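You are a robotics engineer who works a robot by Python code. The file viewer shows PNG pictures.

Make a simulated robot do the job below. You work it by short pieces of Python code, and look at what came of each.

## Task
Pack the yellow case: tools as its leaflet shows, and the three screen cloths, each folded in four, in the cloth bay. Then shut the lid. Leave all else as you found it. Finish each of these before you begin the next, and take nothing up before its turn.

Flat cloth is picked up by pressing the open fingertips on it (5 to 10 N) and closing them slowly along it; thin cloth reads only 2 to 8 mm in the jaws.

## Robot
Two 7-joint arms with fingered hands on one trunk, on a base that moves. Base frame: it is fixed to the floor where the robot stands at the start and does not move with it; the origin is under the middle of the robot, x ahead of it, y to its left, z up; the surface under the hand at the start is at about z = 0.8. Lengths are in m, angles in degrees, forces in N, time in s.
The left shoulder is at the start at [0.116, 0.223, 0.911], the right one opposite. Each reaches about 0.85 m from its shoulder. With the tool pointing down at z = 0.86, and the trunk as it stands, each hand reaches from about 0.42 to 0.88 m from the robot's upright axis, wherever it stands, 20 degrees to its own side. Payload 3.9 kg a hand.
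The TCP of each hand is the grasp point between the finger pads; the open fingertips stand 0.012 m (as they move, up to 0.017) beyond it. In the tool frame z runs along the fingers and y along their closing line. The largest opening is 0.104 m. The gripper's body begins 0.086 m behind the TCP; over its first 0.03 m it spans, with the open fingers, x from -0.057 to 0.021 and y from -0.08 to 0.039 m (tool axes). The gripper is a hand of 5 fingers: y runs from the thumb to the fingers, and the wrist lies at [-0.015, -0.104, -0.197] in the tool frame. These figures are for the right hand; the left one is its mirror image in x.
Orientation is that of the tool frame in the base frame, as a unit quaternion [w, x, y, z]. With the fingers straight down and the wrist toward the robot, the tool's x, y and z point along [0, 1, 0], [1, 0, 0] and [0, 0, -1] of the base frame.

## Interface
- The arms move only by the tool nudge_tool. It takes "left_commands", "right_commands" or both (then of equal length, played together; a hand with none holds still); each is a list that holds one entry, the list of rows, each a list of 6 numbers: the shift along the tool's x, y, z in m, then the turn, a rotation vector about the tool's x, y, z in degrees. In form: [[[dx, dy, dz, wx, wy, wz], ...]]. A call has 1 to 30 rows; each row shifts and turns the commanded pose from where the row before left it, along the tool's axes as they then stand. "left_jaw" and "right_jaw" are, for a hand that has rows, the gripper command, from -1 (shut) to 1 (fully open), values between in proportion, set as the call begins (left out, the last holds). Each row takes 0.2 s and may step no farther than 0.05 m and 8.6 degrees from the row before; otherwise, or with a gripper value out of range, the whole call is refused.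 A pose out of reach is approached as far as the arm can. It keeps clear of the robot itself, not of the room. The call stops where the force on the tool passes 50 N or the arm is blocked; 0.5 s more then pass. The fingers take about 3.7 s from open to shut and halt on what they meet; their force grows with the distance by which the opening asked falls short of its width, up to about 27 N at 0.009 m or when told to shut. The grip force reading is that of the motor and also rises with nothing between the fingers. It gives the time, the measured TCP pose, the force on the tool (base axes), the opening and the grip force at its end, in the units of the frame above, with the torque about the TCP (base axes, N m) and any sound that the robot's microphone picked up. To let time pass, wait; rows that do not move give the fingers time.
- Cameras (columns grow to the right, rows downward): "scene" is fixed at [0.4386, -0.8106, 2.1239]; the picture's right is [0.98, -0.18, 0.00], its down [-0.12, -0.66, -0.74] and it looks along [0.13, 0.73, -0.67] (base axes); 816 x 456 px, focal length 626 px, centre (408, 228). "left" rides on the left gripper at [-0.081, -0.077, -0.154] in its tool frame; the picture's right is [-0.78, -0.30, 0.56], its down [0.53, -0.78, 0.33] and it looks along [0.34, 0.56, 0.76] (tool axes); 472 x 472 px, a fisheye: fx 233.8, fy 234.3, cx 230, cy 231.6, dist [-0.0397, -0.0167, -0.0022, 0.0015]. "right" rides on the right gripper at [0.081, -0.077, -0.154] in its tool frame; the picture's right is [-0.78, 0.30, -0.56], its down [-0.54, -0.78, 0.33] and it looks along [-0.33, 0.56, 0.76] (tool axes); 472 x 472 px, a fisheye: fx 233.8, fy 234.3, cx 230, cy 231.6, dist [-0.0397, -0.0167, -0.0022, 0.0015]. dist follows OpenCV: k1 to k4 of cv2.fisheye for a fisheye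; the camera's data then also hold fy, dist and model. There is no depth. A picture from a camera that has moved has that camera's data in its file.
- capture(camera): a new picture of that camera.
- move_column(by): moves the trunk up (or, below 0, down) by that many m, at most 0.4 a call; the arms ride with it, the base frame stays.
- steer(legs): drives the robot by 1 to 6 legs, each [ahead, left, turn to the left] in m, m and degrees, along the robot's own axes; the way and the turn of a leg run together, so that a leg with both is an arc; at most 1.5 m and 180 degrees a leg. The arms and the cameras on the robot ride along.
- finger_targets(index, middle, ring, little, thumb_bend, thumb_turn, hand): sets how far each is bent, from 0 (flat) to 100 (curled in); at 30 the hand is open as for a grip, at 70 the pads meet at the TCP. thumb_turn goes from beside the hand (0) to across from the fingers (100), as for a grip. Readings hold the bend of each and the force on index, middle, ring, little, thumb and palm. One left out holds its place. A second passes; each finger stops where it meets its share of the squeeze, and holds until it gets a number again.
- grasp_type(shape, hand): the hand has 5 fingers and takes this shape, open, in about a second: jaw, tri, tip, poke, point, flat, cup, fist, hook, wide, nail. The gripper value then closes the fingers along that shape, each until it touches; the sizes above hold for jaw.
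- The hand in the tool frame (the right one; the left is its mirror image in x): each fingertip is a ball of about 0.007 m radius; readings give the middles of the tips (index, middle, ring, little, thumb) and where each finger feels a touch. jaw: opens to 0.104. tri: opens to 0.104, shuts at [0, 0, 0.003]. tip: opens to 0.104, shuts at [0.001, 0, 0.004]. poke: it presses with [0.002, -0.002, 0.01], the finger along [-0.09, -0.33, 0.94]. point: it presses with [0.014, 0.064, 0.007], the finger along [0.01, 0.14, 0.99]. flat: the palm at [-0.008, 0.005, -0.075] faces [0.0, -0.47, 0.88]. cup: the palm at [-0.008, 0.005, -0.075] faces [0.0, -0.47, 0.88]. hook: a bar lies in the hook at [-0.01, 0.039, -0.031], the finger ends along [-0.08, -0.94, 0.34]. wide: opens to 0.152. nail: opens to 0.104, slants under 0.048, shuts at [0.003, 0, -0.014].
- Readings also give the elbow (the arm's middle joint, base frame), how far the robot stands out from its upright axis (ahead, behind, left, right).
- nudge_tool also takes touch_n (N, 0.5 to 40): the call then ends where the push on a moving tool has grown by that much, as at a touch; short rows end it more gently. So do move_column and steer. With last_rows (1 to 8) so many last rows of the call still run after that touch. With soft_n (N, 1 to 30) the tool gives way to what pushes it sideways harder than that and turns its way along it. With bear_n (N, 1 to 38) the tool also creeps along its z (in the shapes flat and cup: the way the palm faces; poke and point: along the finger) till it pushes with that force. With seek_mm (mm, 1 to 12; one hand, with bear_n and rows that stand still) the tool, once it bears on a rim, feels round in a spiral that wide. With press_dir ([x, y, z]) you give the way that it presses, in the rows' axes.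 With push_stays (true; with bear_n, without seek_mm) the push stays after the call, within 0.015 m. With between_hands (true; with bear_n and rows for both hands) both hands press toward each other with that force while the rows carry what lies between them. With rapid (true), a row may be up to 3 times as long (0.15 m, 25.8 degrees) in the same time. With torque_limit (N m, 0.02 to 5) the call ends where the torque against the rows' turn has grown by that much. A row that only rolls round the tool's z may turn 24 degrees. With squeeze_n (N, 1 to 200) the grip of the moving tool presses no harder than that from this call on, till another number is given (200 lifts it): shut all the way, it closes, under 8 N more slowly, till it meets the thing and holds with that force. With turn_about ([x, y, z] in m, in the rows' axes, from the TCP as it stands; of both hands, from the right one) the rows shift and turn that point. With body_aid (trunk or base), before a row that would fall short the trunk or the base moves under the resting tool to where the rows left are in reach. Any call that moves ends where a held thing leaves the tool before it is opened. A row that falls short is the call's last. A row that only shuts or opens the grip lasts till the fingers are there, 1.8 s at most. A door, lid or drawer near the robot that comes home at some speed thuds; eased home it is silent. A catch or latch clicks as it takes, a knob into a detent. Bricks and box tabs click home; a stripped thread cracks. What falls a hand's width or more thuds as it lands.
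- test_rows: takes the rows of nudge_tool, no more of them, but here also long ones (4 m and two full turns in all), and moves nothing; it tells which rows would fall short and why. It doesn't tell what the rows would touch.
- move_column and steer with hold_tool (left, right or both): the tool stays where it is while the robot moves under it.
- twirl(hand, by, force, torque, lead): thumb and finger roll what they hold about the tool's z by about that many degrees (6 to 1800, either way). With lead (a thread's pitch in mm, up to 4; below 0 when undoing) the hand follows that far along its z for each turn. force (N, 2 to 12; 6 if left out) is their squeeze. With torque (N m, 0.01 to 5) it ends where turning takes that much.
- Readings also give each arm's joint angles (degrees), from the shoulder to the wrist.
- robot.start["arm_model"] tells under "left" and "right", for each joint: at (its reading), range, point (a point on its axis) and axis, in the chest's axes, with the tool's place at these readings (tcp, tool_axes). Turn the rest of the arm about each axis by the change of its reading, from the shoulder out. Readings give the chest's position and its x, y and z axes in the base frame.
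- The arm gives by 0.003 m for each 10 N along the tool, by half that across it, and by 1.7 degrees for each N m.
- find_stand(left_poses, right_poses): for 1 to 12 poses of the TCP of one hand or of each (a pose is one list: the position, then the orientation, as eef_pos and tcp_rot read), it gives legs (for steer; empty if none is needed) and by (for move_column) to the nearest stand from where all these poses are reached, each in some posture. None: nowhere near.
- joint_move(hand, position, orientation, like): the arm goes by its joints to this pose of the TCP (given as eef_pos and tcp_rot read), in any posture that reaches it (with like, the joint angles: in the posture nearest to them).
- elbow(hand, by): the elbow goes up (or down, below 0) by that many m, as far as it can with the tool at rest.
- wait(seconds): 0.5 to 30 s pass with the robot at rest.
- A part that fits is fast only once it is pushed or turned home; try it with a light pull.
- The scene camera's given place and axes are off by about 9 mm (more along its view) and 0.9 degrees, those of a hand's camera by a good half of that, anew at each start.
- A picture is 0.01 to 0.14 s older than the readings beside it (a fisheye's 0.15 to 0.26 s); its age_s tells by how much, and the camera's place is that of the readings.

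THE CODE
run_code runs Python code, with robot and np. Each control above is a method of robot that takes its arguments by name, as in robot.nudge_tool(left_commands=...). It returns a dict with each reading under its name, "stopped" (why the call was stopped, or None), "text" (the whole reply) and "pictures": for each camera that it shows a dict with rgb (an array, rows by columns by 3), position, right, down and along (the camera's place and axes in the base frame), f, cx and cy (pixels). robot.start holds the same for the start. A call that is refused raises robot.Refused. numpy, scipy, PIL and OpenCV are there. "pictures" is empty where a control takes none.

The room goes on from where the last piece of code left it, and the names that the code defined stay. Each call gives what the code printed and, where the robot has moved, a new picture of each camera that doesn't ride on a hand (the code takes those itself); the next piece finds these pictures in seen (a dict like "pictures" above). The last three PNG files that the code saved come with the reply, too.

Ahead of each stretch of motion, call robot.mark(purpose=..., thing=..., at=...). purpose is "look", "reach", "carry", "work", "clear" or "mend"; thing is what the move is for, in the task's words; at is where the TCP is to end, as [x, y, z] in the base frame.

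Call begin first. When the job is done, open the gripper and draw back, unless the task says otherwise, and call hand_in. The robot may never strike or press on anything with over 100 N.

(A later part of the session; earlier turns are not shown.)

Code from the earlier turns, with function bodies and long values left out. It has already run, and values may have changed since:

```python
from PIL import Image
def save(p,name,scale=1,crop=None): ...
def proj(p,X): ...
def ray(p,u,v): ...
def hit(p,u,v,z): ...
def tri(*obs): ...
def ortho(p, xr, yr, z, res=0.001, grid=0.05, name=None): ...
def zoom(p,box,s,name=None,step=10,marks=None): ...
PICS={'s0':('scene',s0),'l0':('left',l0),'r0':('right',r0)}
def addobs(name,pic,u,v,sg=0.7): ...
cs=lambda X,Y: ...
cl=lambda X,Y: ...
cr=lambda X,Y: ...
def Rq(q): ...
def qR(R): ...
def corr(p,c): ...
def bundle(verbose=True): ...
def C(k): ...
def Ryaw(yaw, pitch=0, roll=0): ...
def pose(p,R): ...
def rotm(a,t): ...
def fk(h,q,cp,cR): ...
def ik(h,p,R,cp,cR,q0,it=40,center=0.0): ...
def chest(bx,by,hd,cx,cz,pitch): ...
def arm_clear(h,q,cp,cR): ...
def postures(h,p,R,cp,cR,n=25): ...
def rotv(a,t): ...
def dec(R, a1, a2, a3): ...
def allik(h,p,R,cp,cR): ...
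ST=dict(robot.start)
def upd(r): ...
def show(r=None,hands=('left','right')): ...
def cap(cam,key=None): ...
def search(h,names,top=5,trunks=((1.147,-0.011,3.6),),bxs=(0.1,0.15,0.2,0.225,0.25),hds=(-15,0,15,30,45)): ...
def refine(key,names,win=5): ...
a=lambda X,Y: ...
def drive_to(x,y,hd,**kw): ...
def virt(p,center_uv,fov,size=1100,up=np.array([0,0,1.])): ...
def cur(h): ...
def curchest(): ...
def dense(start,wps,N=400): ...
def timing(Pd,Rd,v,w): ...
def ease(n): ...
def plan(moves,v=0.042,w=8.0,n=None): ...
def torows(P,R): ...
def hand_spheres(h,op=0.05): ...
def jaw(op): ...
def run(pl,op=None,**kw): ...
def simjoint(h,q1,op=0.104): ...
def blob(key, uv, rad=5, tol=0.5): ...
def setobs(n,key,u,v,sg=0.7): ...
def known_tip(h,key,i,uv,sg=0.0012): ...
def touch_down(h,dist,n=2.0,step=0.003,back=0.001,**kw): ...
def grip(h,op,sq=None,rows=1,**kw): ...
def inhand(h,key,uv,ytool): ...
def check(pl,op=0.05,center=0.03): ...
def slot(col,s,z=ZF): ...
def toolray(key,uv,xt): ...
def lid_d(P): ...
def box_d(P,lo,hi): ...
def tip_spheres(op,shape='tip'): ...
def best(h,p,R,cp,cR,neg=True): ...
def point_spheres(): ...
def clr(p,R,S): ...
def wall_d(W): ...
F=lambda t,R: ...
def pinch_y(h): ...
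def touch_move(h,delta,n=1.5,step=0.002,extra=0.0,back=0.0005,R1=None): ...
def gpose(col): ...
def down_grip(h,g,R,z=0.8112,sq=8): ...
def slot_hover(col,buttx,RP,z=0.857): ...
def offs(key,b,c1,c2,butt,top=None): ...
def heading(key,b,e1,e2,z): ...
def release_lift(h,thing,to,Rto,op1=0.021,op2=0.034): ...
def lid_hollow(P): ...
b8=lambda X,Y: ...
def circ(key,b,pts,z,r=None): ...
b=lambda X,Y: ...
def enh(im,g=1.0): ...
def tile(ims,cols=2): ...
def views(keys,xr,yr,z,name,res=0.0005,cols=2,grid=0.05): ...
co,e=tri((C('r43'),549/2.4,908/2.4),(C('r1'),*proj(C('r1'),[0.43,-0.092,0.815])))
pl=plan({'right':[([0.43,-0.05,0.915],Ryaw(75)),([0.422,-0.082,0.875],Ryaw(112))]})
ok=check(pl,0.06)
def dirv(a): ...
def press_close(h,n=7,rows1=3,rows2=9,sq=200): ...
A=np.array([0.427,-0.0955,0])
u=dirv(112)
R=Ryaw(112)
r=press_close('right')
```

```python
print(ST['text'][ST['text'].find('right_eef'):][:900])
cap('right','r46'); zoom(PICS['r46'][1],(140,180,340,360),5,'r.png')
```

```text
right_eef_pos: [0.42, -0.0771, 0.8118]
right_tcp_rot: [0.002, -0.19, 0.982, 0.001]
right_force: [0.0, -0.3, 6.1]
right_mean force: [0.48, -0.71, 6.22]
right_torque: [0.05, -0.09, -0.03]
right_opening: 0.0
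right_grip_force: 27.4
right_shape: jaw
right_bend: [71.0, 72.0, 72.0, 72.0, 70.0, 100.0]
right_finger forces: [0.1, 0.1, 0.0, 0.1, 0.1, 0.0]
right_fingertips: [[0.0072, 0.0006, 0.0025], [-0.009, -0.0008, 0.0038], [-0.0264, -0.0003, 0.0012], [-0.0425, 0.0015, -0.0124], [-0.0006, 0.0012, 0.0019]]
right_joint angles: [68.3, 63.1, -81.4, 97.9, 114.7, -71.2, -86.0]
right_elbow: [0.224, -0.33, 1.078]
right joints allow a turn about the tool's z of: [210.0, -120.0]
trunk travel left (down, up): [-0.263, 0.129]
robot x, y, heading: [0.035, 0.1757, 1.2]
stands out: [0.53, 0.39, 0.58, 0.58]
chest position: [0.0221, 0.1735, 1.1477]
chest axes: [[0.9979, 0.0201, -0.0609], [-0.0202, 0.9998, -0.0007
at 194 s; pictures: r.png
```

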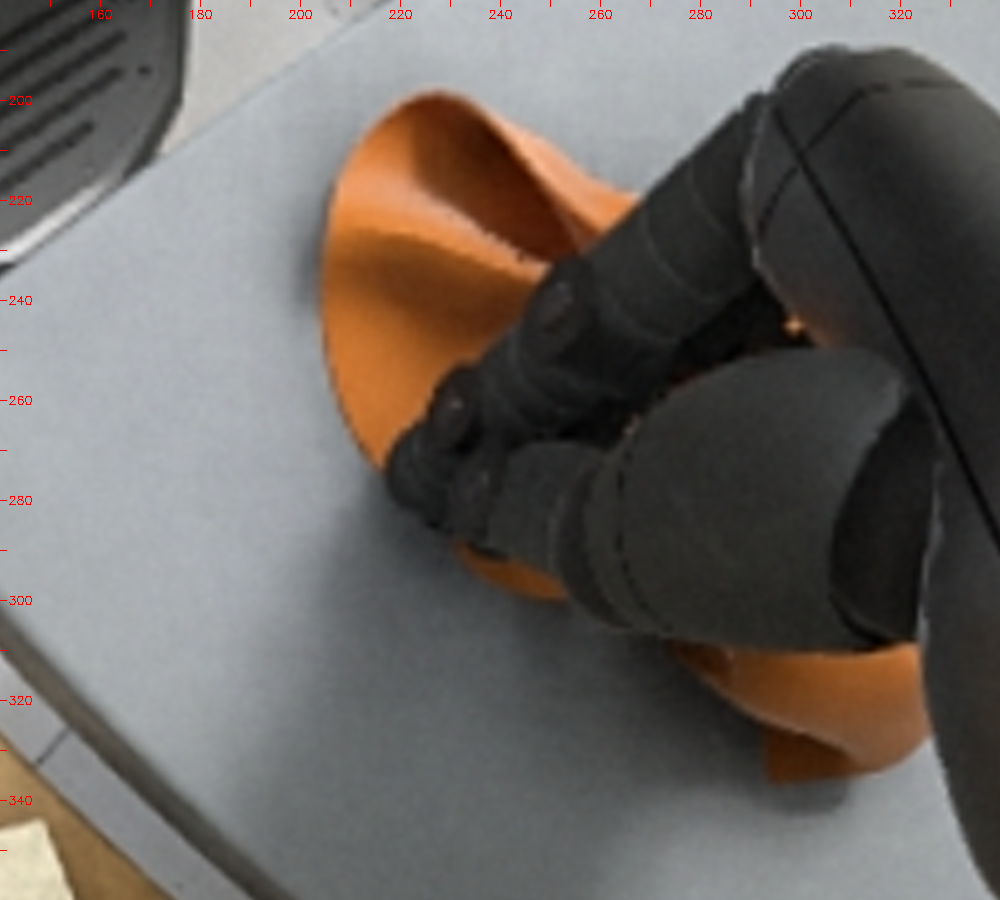

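```python
robot.mark(purpose='carry',thing='orange screen cloth',at=[0.50,0.10,1.22])
p,R=cur('right'); r=run(plan({'right':[(p+[0,0,0.03],R),(p+[0.008,0.012,0.075],Ryaw(106))]},v=0.015)); show(r,('right',)); print(r['right_fingertips'],r.get('right_touch'))
cap('right','r47'); zoom(PICS['r47'][1],(120,160,360,380),4.5,'r.png')
```

```text
t 195.7 stopped None base [0.035, 0.1757, 1.2] chest [0.0227, 0.1732, 1.1476]
right [0.428, -0.0654, 0.8842] yaw 106.3 z [ 0. -0. -1.] F [-0.2, -0.4, 0.0] open 0.0 gf 3.0 ff [0.1, 0.0, 0.1, 0.0, 0.0, 0.0] 
   q [74.2, 64.8, -76.8, 102.9, 116.3, -74.8, -73.4] elb [0.222, -0.334, 1.098]
[[0.0082, 0.0031, 0.0041], [-0.0122, 0.0018, 0.0028], [-0.0268, 0.004, 0.0003], [-0.0434, 0.0056, -0.0132], [-0.0022, 0.0002, 0.0009]] None
at 196 s; pictures: scene, r.png
```

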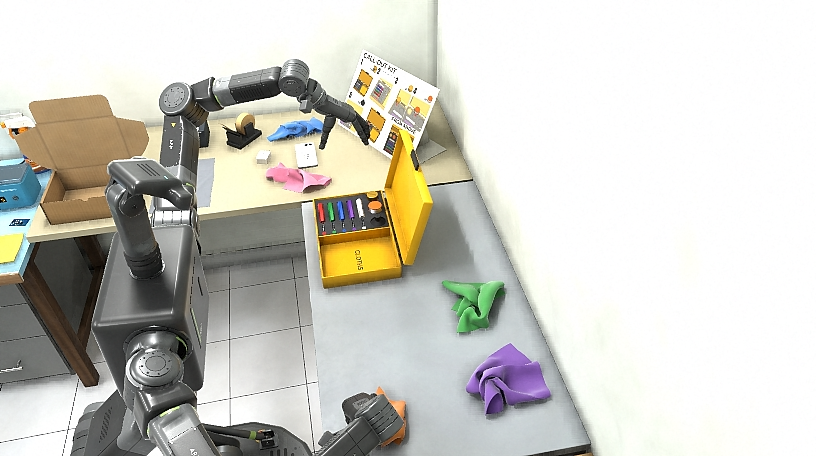

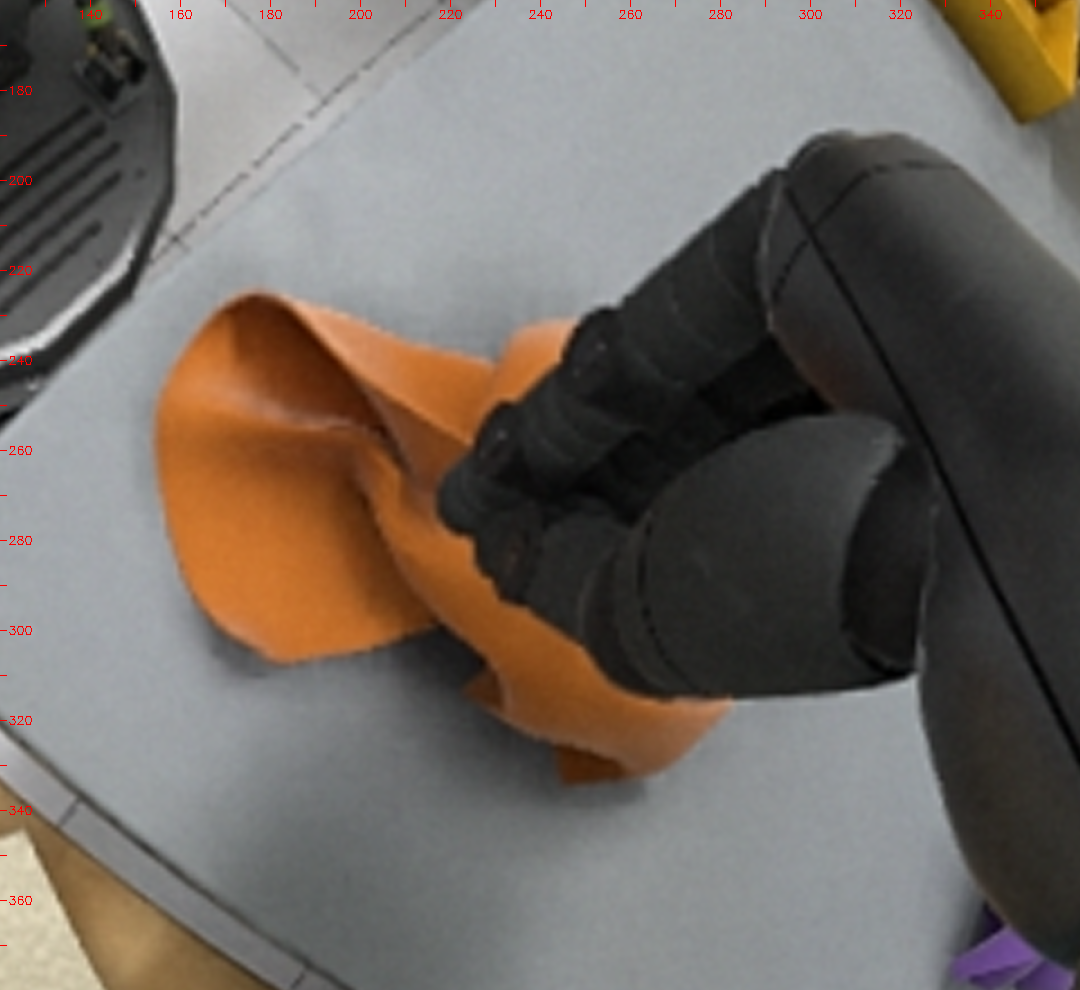

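```python
views(['r47','r44'],(0.34,0.56),(-0.14,0.04),0.804,'a.png',res=0.0003,grid=0.02)
```

```text
at 196 s; pictures: a.png
```

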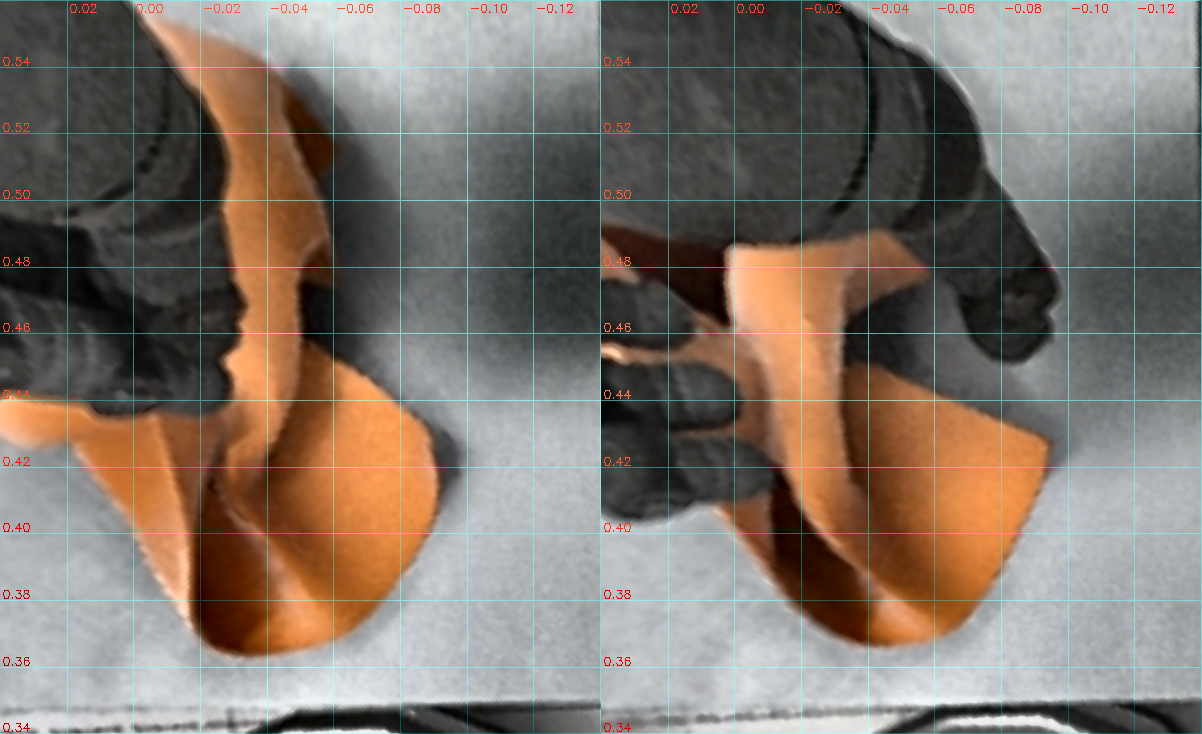

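```python
def press_close(h,n=7,rows1=3,rows2=9,sq=200,pic=None):
    r=upd(robot.nudge_tool(**{h+'_commands':[[[0,0,0,0,0,0]]*rows1]},bear_n=n)); show(r,(h,)); print('torque(tool)',(cur(h)[1].T@np.array(r[h+'_torque'])).round(3))
    if pic: cap(h,pic)
    r=upd(robot.nudge_tool(**{h+'_commands':[[[0,0,0,0,0,0]]*rows2],h+'_jaw':-1.0},bear_n=n,squeeze_n=sq)); show(r,(h,)); print(r[h+'_fingertips'],r.get(h+'_touch')); return r
robot.mark(purpose='mend',thing='orange screen cloth',at=[0.416,-0.058,0.813])
R=Ryaw(12,-1.5); g=np.array([0.416,-0.057,0])
pl=plan({'right':[(g+[0,-0.02,0.86],Ryaw(45)),(g+[0,-0.016,0.828],Ryaw(14,-1.5)),(g+[0,0,0.818],R)]},v=0.025); ok=check(pl,0.05)
r=run(pl,op=0.044); show(r,('right',)); print(r['right_fingertips'])
r=press_close('right',8,pic='r48',sq=12)
cap('right','r49'); Image.fromarray(tile([zoom(PICS[k][1],(150,190,310,360),4.5) for k in ('r48','r49')])).save('r.png')
```

```text
right rows 14 ok True jmargin 9 arm-lid 0.562 hand-lid 0.492 (row 0) zmin 0.805 wall 0.431 elbz 1.07 q [54.0, 73.0, -78.0, 135.0, 29.0, -59.0, 65.0] elb [ 0.16 -0.36  1.07]
test: every row is in reach
t 199.6 stopped None base [0.035, 0.1757, 1.2] chest [0.0221, 0.1732, 1.1479]
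right [0.4161, -0.0574, 0.8172] yaw 11.6 z [ 0.02  0.01 -1.  ] F [-0.2, -0.3, 0.2] open 0.045 gf 0.0 ff [0.0, 0.0, 0.0, 0.1, 0.0, 0.0] 
   q [58.7, 72.6, -83.3, 134.1, 28.4, -58.2, 66.9] elb [0.17, -0.354, 1.081]
[[0.0055, 0.029, 0.0034], [-0.011, 0.0285, 0.0037], [-0.028, 0.0294, 0.0004], [-0.0432, 0.0311, -0.0121], [0.0005, -0.0305, 0.0032]]
t 200.8 stopped None base [0.035, 0.1757, 1.2] chest [0.0212, 0.1736, 1.148]
right [0.4162, -0.0571, 0.8127] yaw 11.6 z [ 0.02  0.01 -1.  ] F [-0.5, -0.4, 10.2] open 0.0455 gf 0.1 ff [0.1, 0.0, 0.0, 0.1, 0.1, 0.0] 
   q [58.2, 72.2, -83.4, 133.3, 27.9, -57.8, 66.9] elb [0.171, -0.353, 1.079]
torque(tool) [ 0.329  0.037 -0.017]
t 204.9 stopped None base [0.035, 0.1757, 1.2] chest [0.0213, 0.1736, 1.148]
right [0.4165, -0.0565, 0.8132] yaw 11.7 z [ 0.03  0.01 -1.  ] F [-1.3, 0.1, 9.0] open 0.0 gf 12.2 ff [0.1, 0.0, 0.0, 0.0, 0.0, 0.0] 
   q [57.9, 72.2, -83.3, 133.6, 27.1, -57.9, 67.3] elb [0.171, -0.353, 1.079]
[[0.0066, 0.0008, 0.0032], [-0.0106, 0.0015, 0.0057], [-0.0283, -0.0016, 0.0], [-0.0432, 0.0016, -0.0114], [0.0001, -0.0064, 0.0029]] None
at 205 s; pictures: scene, r.png
```

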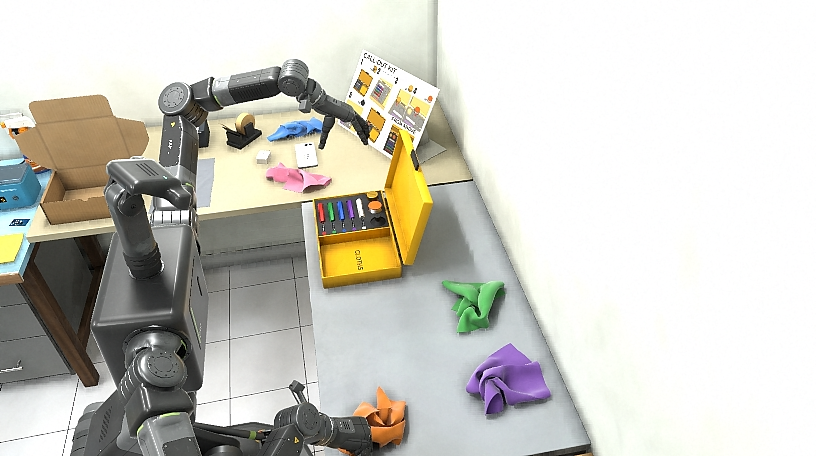

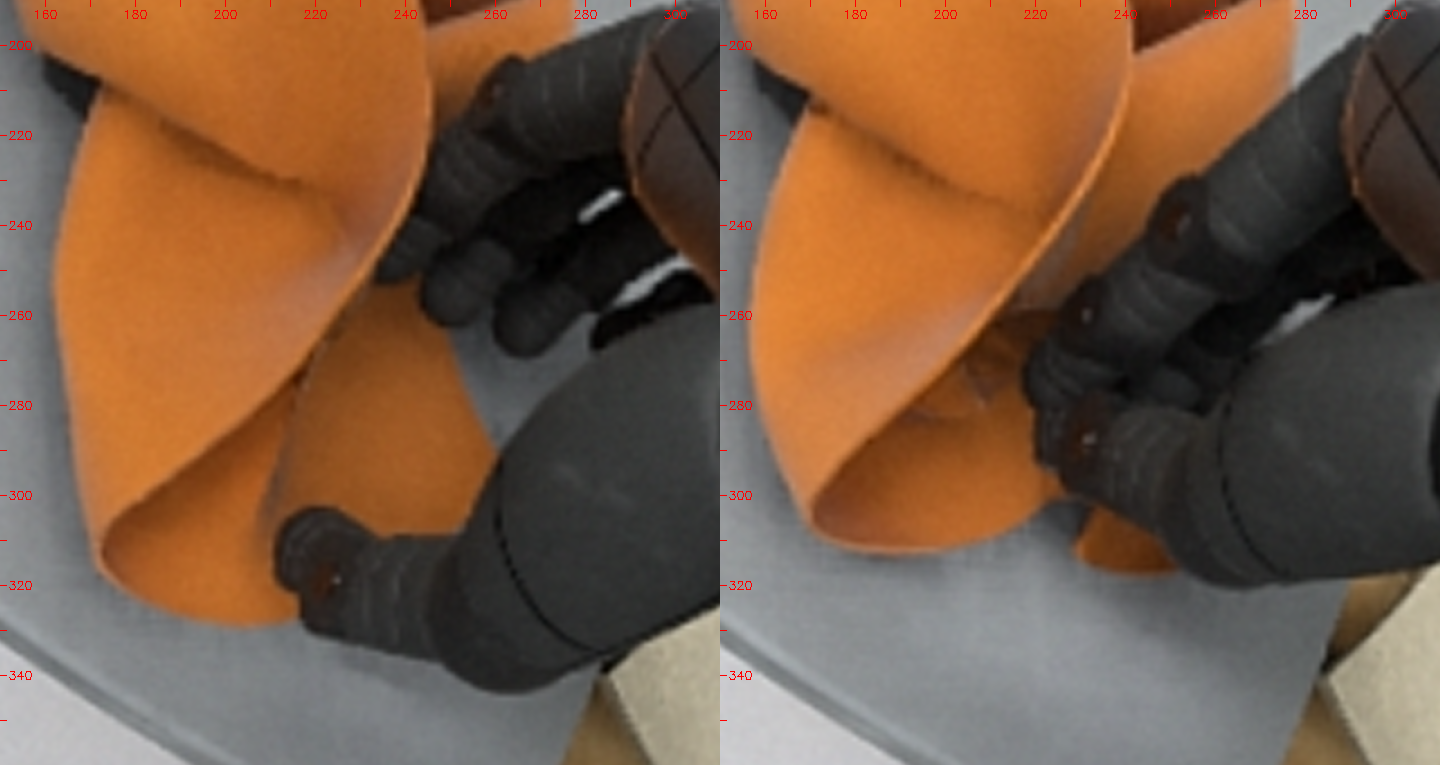

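```python
robot.mark(purpose='carry',thing='orange screen cloth',at=[0.50,0.10,1.22])
p,R=cur('right'); r=run(plan({'right':[(p+[0,0,0.03],R),(p+[0.008,0.006,0.07],R)]},v=0.015)); show(r,('right',)); print(r['right_fingertips'],r.get('right_touch'))
cap('right','r50'); zoom(PICS['r50'][1],(120,160,360,380),4.5,'r.png')
```

```text
t 206.8 stopped None base [0.035, 0.1757, 1.2] chest [0.0222, 0.1732, 1.1479]
right [0.4242, -0.0513, 0.879] yaw 11.6 z [ 0.02  0.01 -1.  ] F [-0.3, -0.3, 0.2] open 0.0 gf 3.3 ff [0.1, 0.0, 0.0, 0.0, 0.0, 0.1] 
   q [65.9, 73.0, -77.1, 137.4, 41.5, -65.2, 62.0] elb [0.176, -0.355, 1.097]
[[0.0057, 0.002, 0.0043], [-0.0109, 0.0016, 0.0024], [-0.0283, 0.0027, -0.0002], [-0.043, 0.0055, -0.0121], [-0.0009, -0.0063, 0.002]] None
at 207 s; pictures: scene, r.png
```

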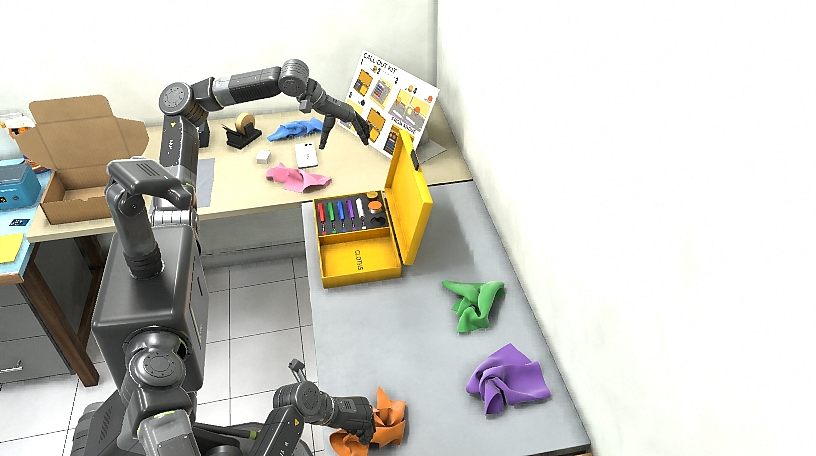

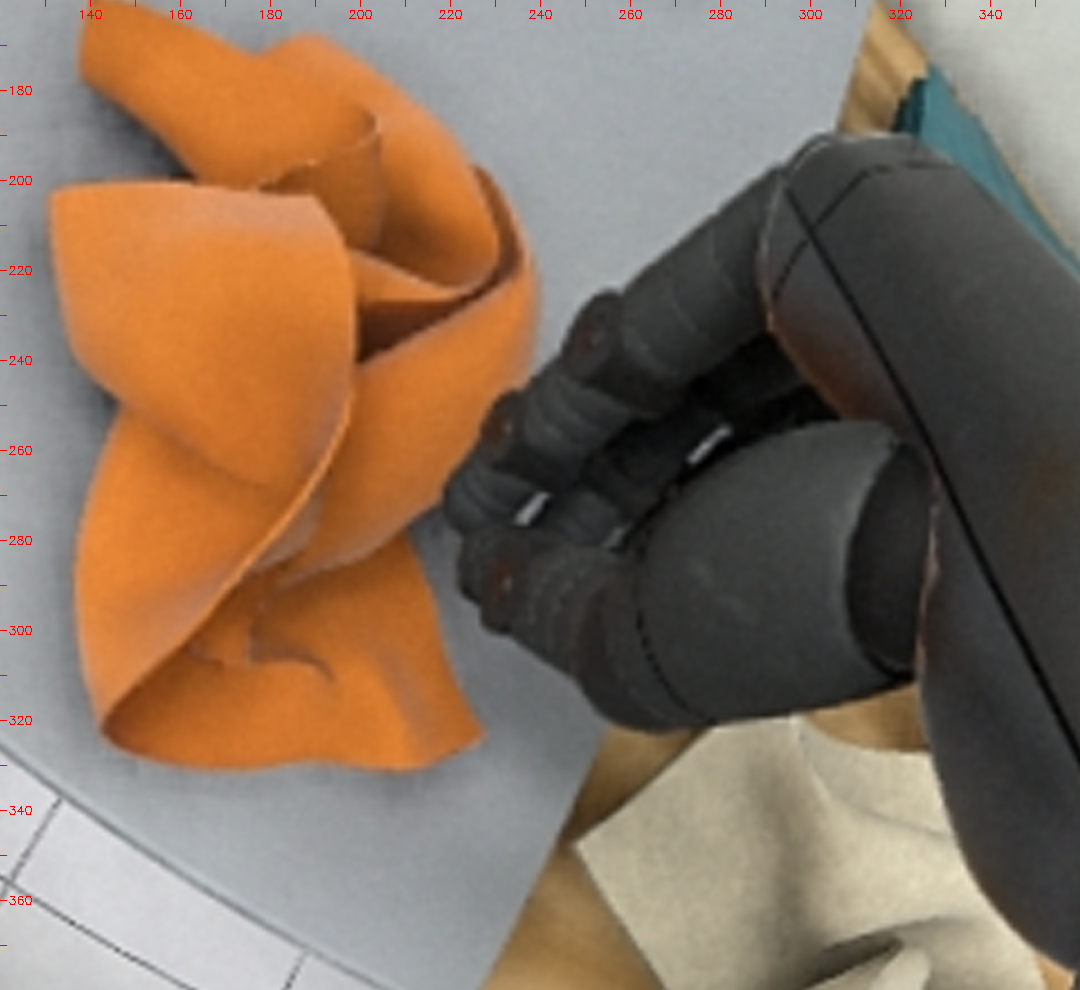

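```python
cap('scene','s5')
views(['r50','s5'],(0.34,0.56),(-0.14,0.04),0.802,'a.png',res=0.0003,grid=0.02)
```

```text
at 207 s; pictures: a.png
```

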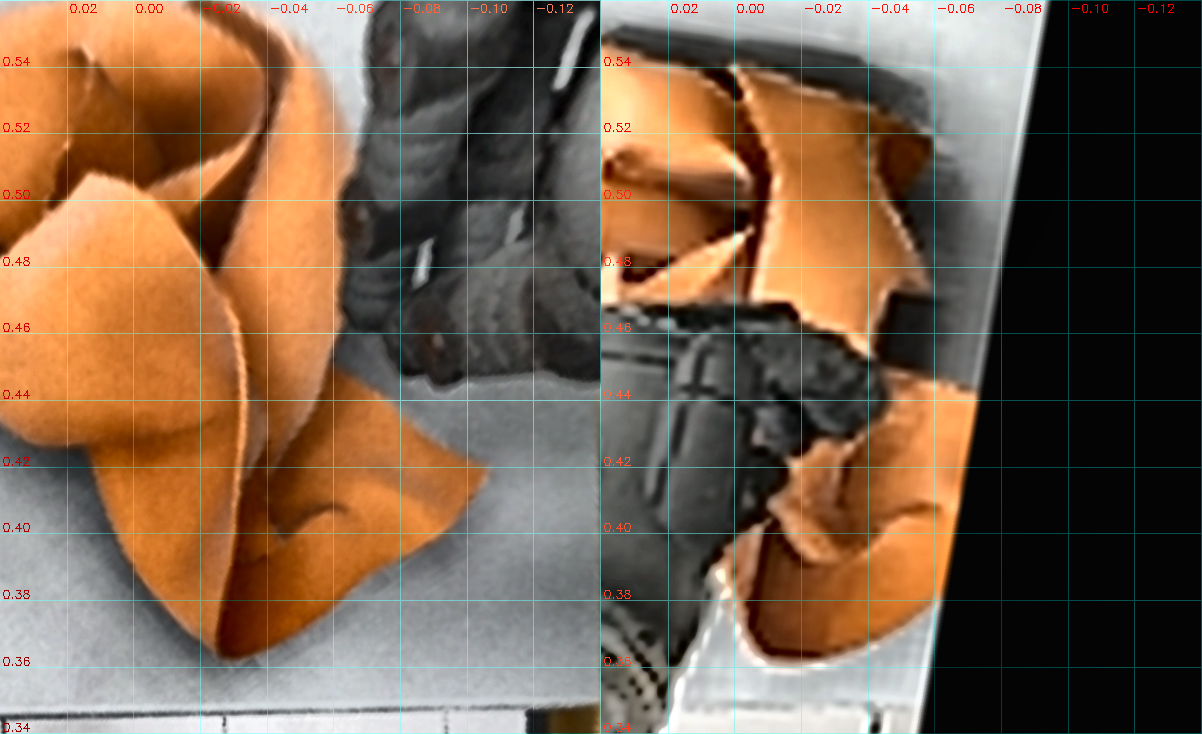

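```python
def cop(h):
    R=cur(h)[1]; F=R.T@np.array(ST[h+'_force']); T=R.T@np.array(ST[h+'_torque'])
    # contact about 0.011 beyond the TCP
    return (T[0]+0.011*F[1])/F[2], -(T[1]-0.011*F[0])/F[2], -F[2]
def press_level(h,n=10,half=0.025,tries=4):
    r=upd(robot.nudge_tool(**{h+'_commands':[[[0,0,0,0,0,0]]*3]},bear_n=n))
    for k in range(tries):
        y,x,f=cop(h); print('cop y %.3f x %.3f F %.1f'%(y,x,f),cur(h)[0])
        if abs(y)<0.4*half: break
        w=float(np.clip(-y/half,-1,1))*0.9
        r=upd(robot.nudge_tool(**{h+'_commands':[[[0,0,0,w,0,0],[0,0,0,0,0,0],[0,0,0,0,0,0]]]},bear_n=n))
    return r
A=np.array([0.419,-0.106,0]); u=dirv(96); R=Ryaw(96,0.5); g=A+u*0.034
robot.mark(purpose='mend',thing='orange screen cloth',at=[float(g[0]),float(g[1]),0.813])
pl=plan({'right':[(g-u*0.015+[0,0,0.86],Ryaw(65)),(g-u*0.016+[0,0,0.832],Ryaw(94,0.5)),(g+[0,0,0.818],R)]},v=0.025)
r=run(pl,op=0.037,squeeze_n=200); show(r,('right',)); print(r['right_fingertips'],r['right_torque'])
r=press_level('right',10); print(cop('right')); show(r,('right',))
cap('right','r51'); zoom(PICS['r51'][1],(150,190,310,360),6,'r.png')
```

```text
t 209.8 stopped None base [0.035, 0.1757, 1.2] chest [0.0224, 0.1731, 1.1479]
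right [0.4155, -0.0719, 0.818] yaw 96.3 z [-0.   -0.01 -1.  ] F [0.1, -0.5, 0.3] open 0.0351 gf 0.1 ff [0.1, 0.0, 0.0, 0.0, 0.0, 0.1] 
   q [66.2, 67.8, -79.8, 105.1, 110.9, -61.4, -69.8] elb [0.2, -0.343, 1.084]
[[0.0062, 0.0253, 0.0038], [-0.0099, 0.0261, 0.0038], [-0.0283, 0.0252, 0.0003], [-0.0424, 0.0277, -0.0131], [0.0007, -0.0254, 0.0034]] [0.05, 0.0, 0.0]
cop y 0.009 x 0.000 F 10.9 [ 0.4162 -0.0711  0.8123]
(np.float64(0.009293187668691583), np.float64(0.000261560058823831), np.float64(10.902751449646011))
t 211.0 stopped None base [0.035, 0.1757, 1.2] chest [0.0213, 0.1735, 1.148]
right [0.4162, -0.0711, 0.8123] yaw 96.3 z [ 0. -0. -1.] F [-1.5, -0.9, 10.9] open 0.0369 gf 0.0 ff [0.0, 0.1, 0.1, 0.0, 0.0, 0.0] 
   q [65.3, 67.4, -79.7, 104.3, 110.9, -60.7, -70.8] elb [0.201, -0.342, 1.081]
at 211 s; pictures: scene, r.png
```

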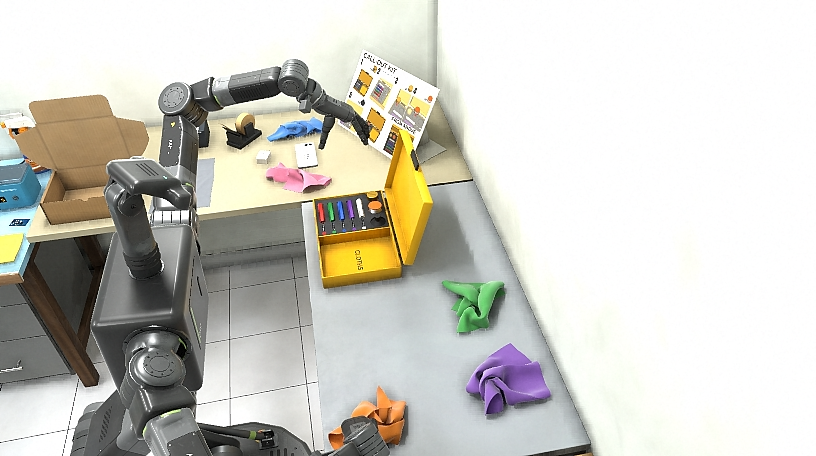

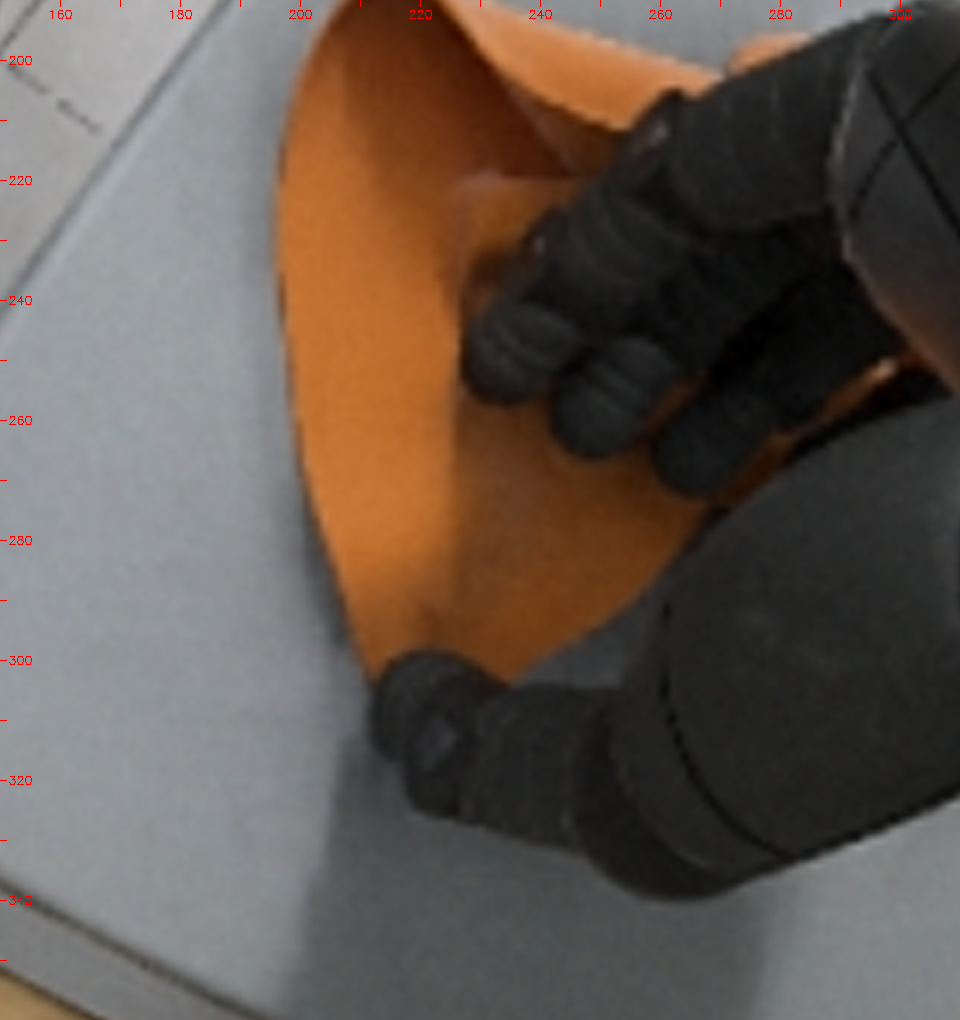

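```python
r=upd(robot.nudge_tool(right_commands=[[[0,0,0,0,0,0]]*3],right_jaw=jaw(0.014),bear_n=10)); show(r,('right',)); print(cop('right'),r['right_fingertips'])
cap('right','r52'); zoom(PICS['r52'][1],(170,210,290,330),8,'r.png')
```

```text
t 212.5 stopped None base [0.035, 0.1756, 1.2] chest [0.0214, 0.1737, 1.1479]
right [0.4164, -0.0707, 0.8114] yaw 96.2 z [ 0. -0. -1.] F [0.0, 0.6, 11.5] open 0.0117 gf 5.0 ff [0.1, 0.0, 0.1, 0.1, 0.0, 0.0] 
   q [65.1, 67.4, -79.7, 104.2, 110.9, -60.5, -70.9] elb [0.201, -0.342, 1.081]
(np.float64(0.010594337490053937), np.float64(0.005897228557122659), np.float64(11.502082074081478)) [[0.0066, 0.0105, 0.0024], [-0.0118, 0.0098, 0.0022], [-0.0276, 0.0098, 0.0002], [-0.0426, 0.0106, -0.0117], [0.0012, -0.002, -0.0009]]
at 213 s; pictures: scene, r.png
```

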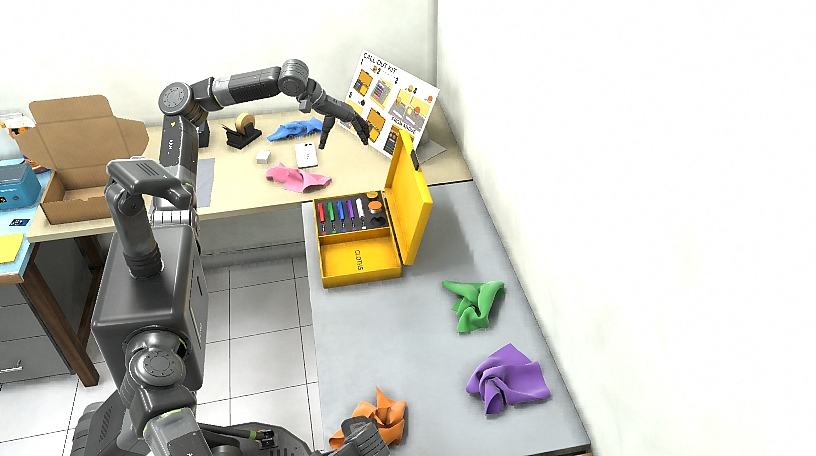

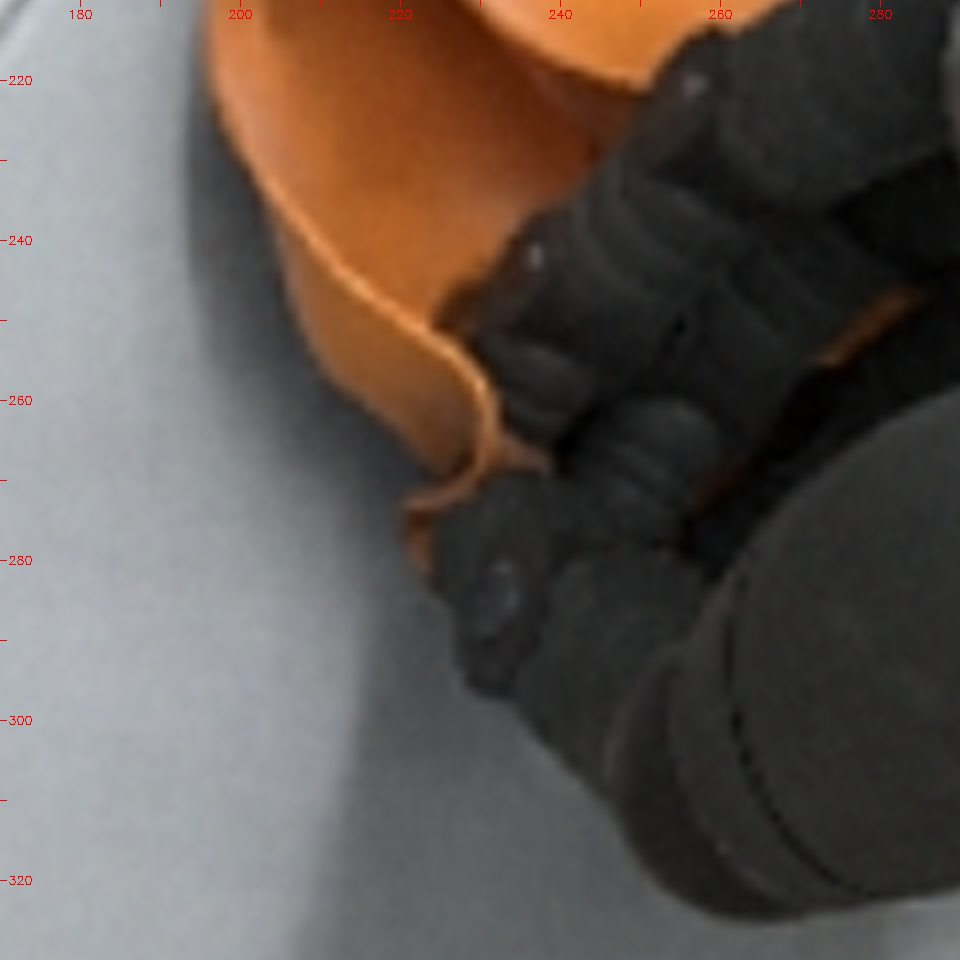

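```python
import inspect
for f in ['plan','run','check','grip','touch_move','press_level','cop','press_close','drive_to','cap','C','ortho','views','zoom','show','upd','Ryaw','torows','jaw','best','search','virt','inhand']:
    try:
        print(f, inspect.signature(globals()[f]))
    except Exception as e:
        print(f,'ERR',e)
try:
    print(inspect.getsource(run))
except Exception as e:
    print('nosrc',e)
cap('right','r53'); cap('scene','s6')
save(PICS['r53'][1]['rgb'] if isinstance(PICS['r53'][1],dict) else PICS['r53'][1],'r53.png') if False else None
print(type(PICS['r53']),[type(x) for x in PICS['r53']])
```

```text
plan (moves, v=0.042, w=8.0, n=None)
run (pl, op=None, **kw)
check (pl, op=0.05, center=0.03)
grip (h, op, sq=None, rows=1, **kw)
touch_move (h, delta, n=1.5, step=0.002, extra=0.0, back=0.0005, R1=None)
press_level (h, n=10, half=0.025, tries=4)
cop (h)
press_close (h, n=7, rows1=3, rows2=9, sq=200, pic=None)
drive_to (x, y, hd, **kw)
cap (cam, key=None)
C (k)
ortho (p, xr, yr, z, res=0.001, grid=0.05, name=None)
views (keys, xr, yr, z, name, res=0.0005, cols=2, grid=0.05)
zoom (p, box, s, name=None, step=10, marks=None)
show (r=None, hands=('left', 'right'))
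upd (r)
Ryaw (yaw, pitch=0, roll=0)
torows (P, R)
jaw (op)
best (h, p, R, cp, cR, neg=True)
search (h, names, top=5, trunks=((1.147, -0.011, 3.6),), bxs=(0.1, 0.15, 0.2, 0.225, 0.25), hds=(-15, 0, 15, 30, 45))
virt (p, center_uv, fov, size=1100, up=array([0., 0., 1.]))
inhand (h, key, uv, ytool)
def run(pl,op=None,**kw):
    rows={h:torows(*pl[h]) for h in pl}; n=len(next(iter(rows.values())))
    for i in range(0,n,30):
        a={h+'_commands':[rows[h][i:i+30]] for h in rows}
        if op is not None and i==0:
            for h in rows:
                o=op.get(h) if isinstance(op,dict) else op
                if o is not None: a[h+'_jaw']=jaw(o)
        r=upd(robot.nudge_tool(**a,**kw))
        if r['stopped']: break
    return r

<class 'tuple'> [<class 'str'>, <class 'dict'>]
at 213 s; pictures: none, as the robot has not moved
```

```python
from PIL import Image
Image.fromarray(PICS['r53'][1]['rgb']).resize((944,944),Image.LANCZOS).save('r53.png')
Image.fromarray(PICS['s6'][1]['rgb']).resize((1632,912),Image.LANCZOS).save('s6.png')
```

```text
at 213 s; pictures: r53.png, s6.png
```

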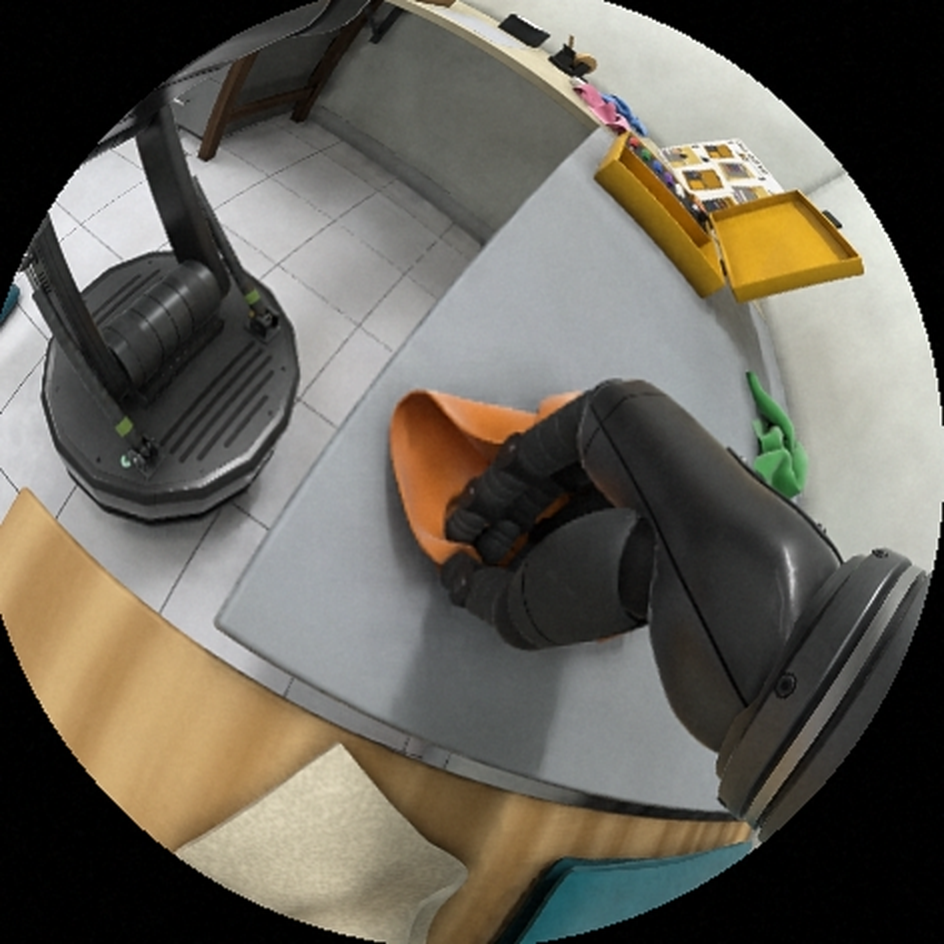

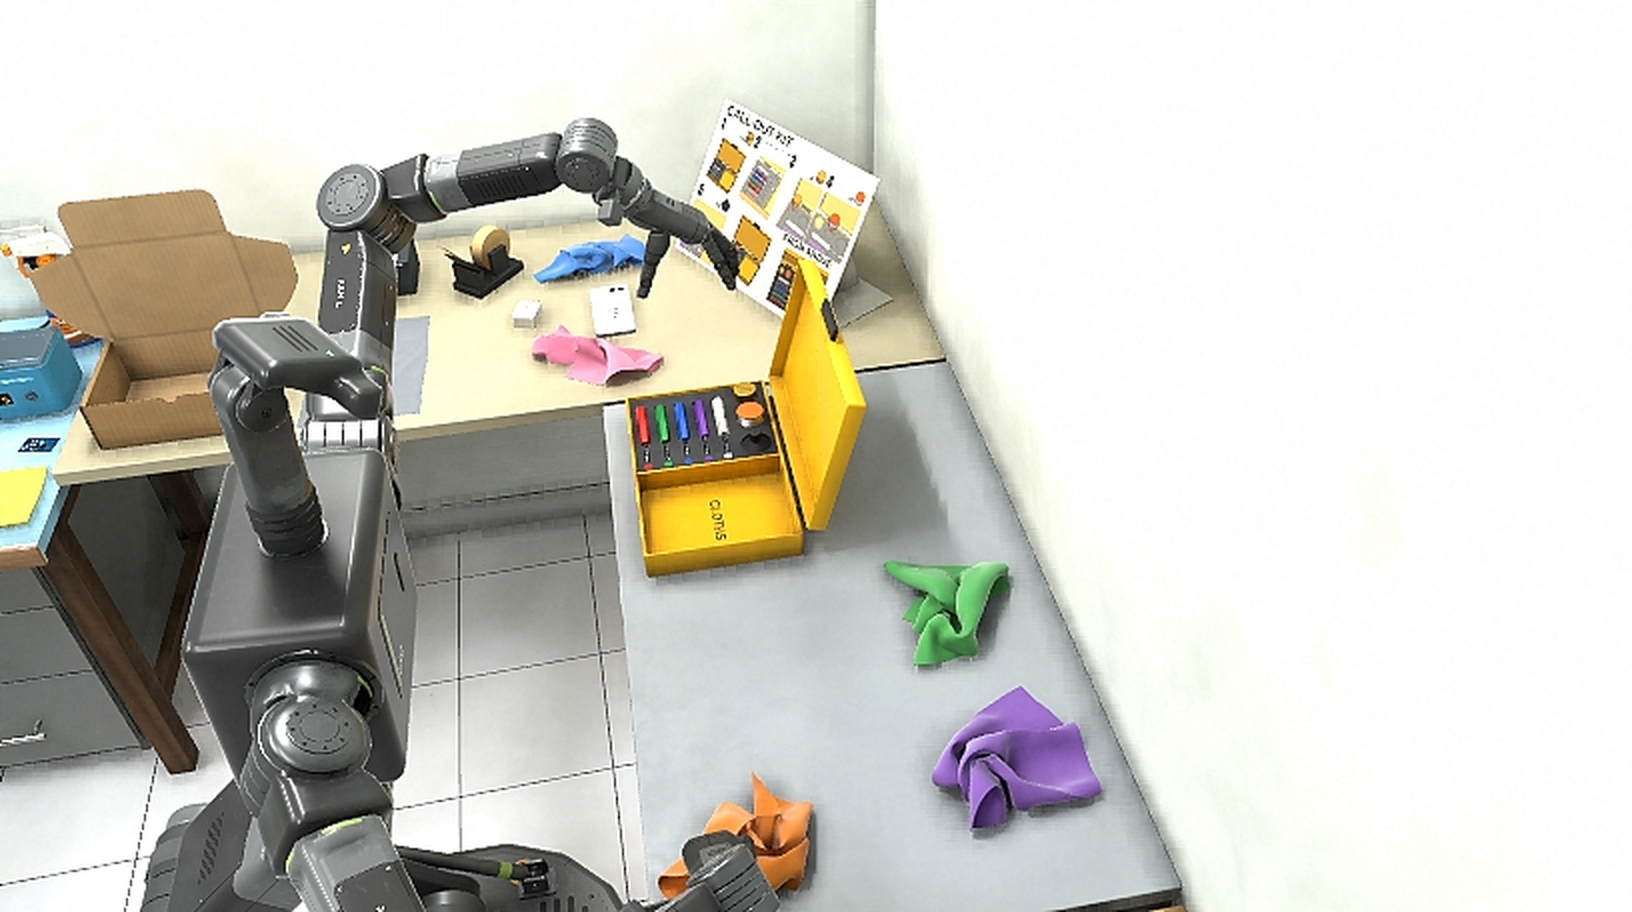

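```python
robot.mark(purpose='reach',thing='orange screen cloth',at=[0.416,-0.071,0.811])
r=upd(robot.nudge_tool(right_commands=[[[0]*6]*4],right_jaw=-1.0,bear_n=10)); show(r,('right',)); print(r['right_fingertips'],r.get('right_touch'))
cap('right','r54')
p,R=cur('right')
robot.mark(purpose='work',thing='orange screen cloth',at=list(map(float,p+[0,0,0.07])))
pl=plan({'right':[(p+[0,0,0.016],R)]},v=0.008); pl2=None
P=np.array([p,p+[0,0,0.008],p+[0,0,0.02],p+[0,0.003,0.04],p+[0,0.008,0.07]]); 
r=run({'right':(P,[R]*5)}); show(r,('right',))
cap('right','r55')
Image.fromarray(tile([zoom(PICS[k][1],(150,150,370,370),4,step=0) for k in ['r54','r55']],2)).save('a.png')
```

```text
t 214.8 stopped None base [0.035, 0.1756, 1.2] chest [0.0213, 0.1735, 1.1479]
right [0.4154, -0.071, 0.8112] yaw 96.3 z [ 0.   -0.01 -1.  ] F [-1.4, -0.7, 10.1] open 0.0042 gf 27.0 ff [1.8, 0.1, 0.0, 0.0, 0.0, 0.0] 
   q [65.1, 67.4, -79.8, 104.4, 110.8, -60.6, -70.7] elb [0.201, -0.342, 1.081]
[[0.0014, 0.0089, 0.0026], [-0.0114, 0.0046, 0.003], [-0.0277, 0.0041, -0.0009], [-0.0429, 0.0062, -0.0125], [-0.0006, -0.0032, 0.0005]] [[0.0046, 0.01, 0.0116], None, None, None, None]
t 216.2 stopped None base [0.035, 0.1757, 1.2] chest [0.0223, 0.1733, 1.1479]
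right [0.4152, -0.0638, 0.8763] yaw 96.3 z [ 0.   -0.01 -1.  ] F [0.0, -0.4, -0.1] open 0.0026 gf 27.2 ff [0.0, 0.0, 0.0, 0.2, 0.0, 0.0] 
   q [70.8, 68.9, -75.4, 109.2, 112.1, -67.4, -63.1] elb [0.2, -0.346, 1.098]
at 216 s; pictures: scene, a.png
```

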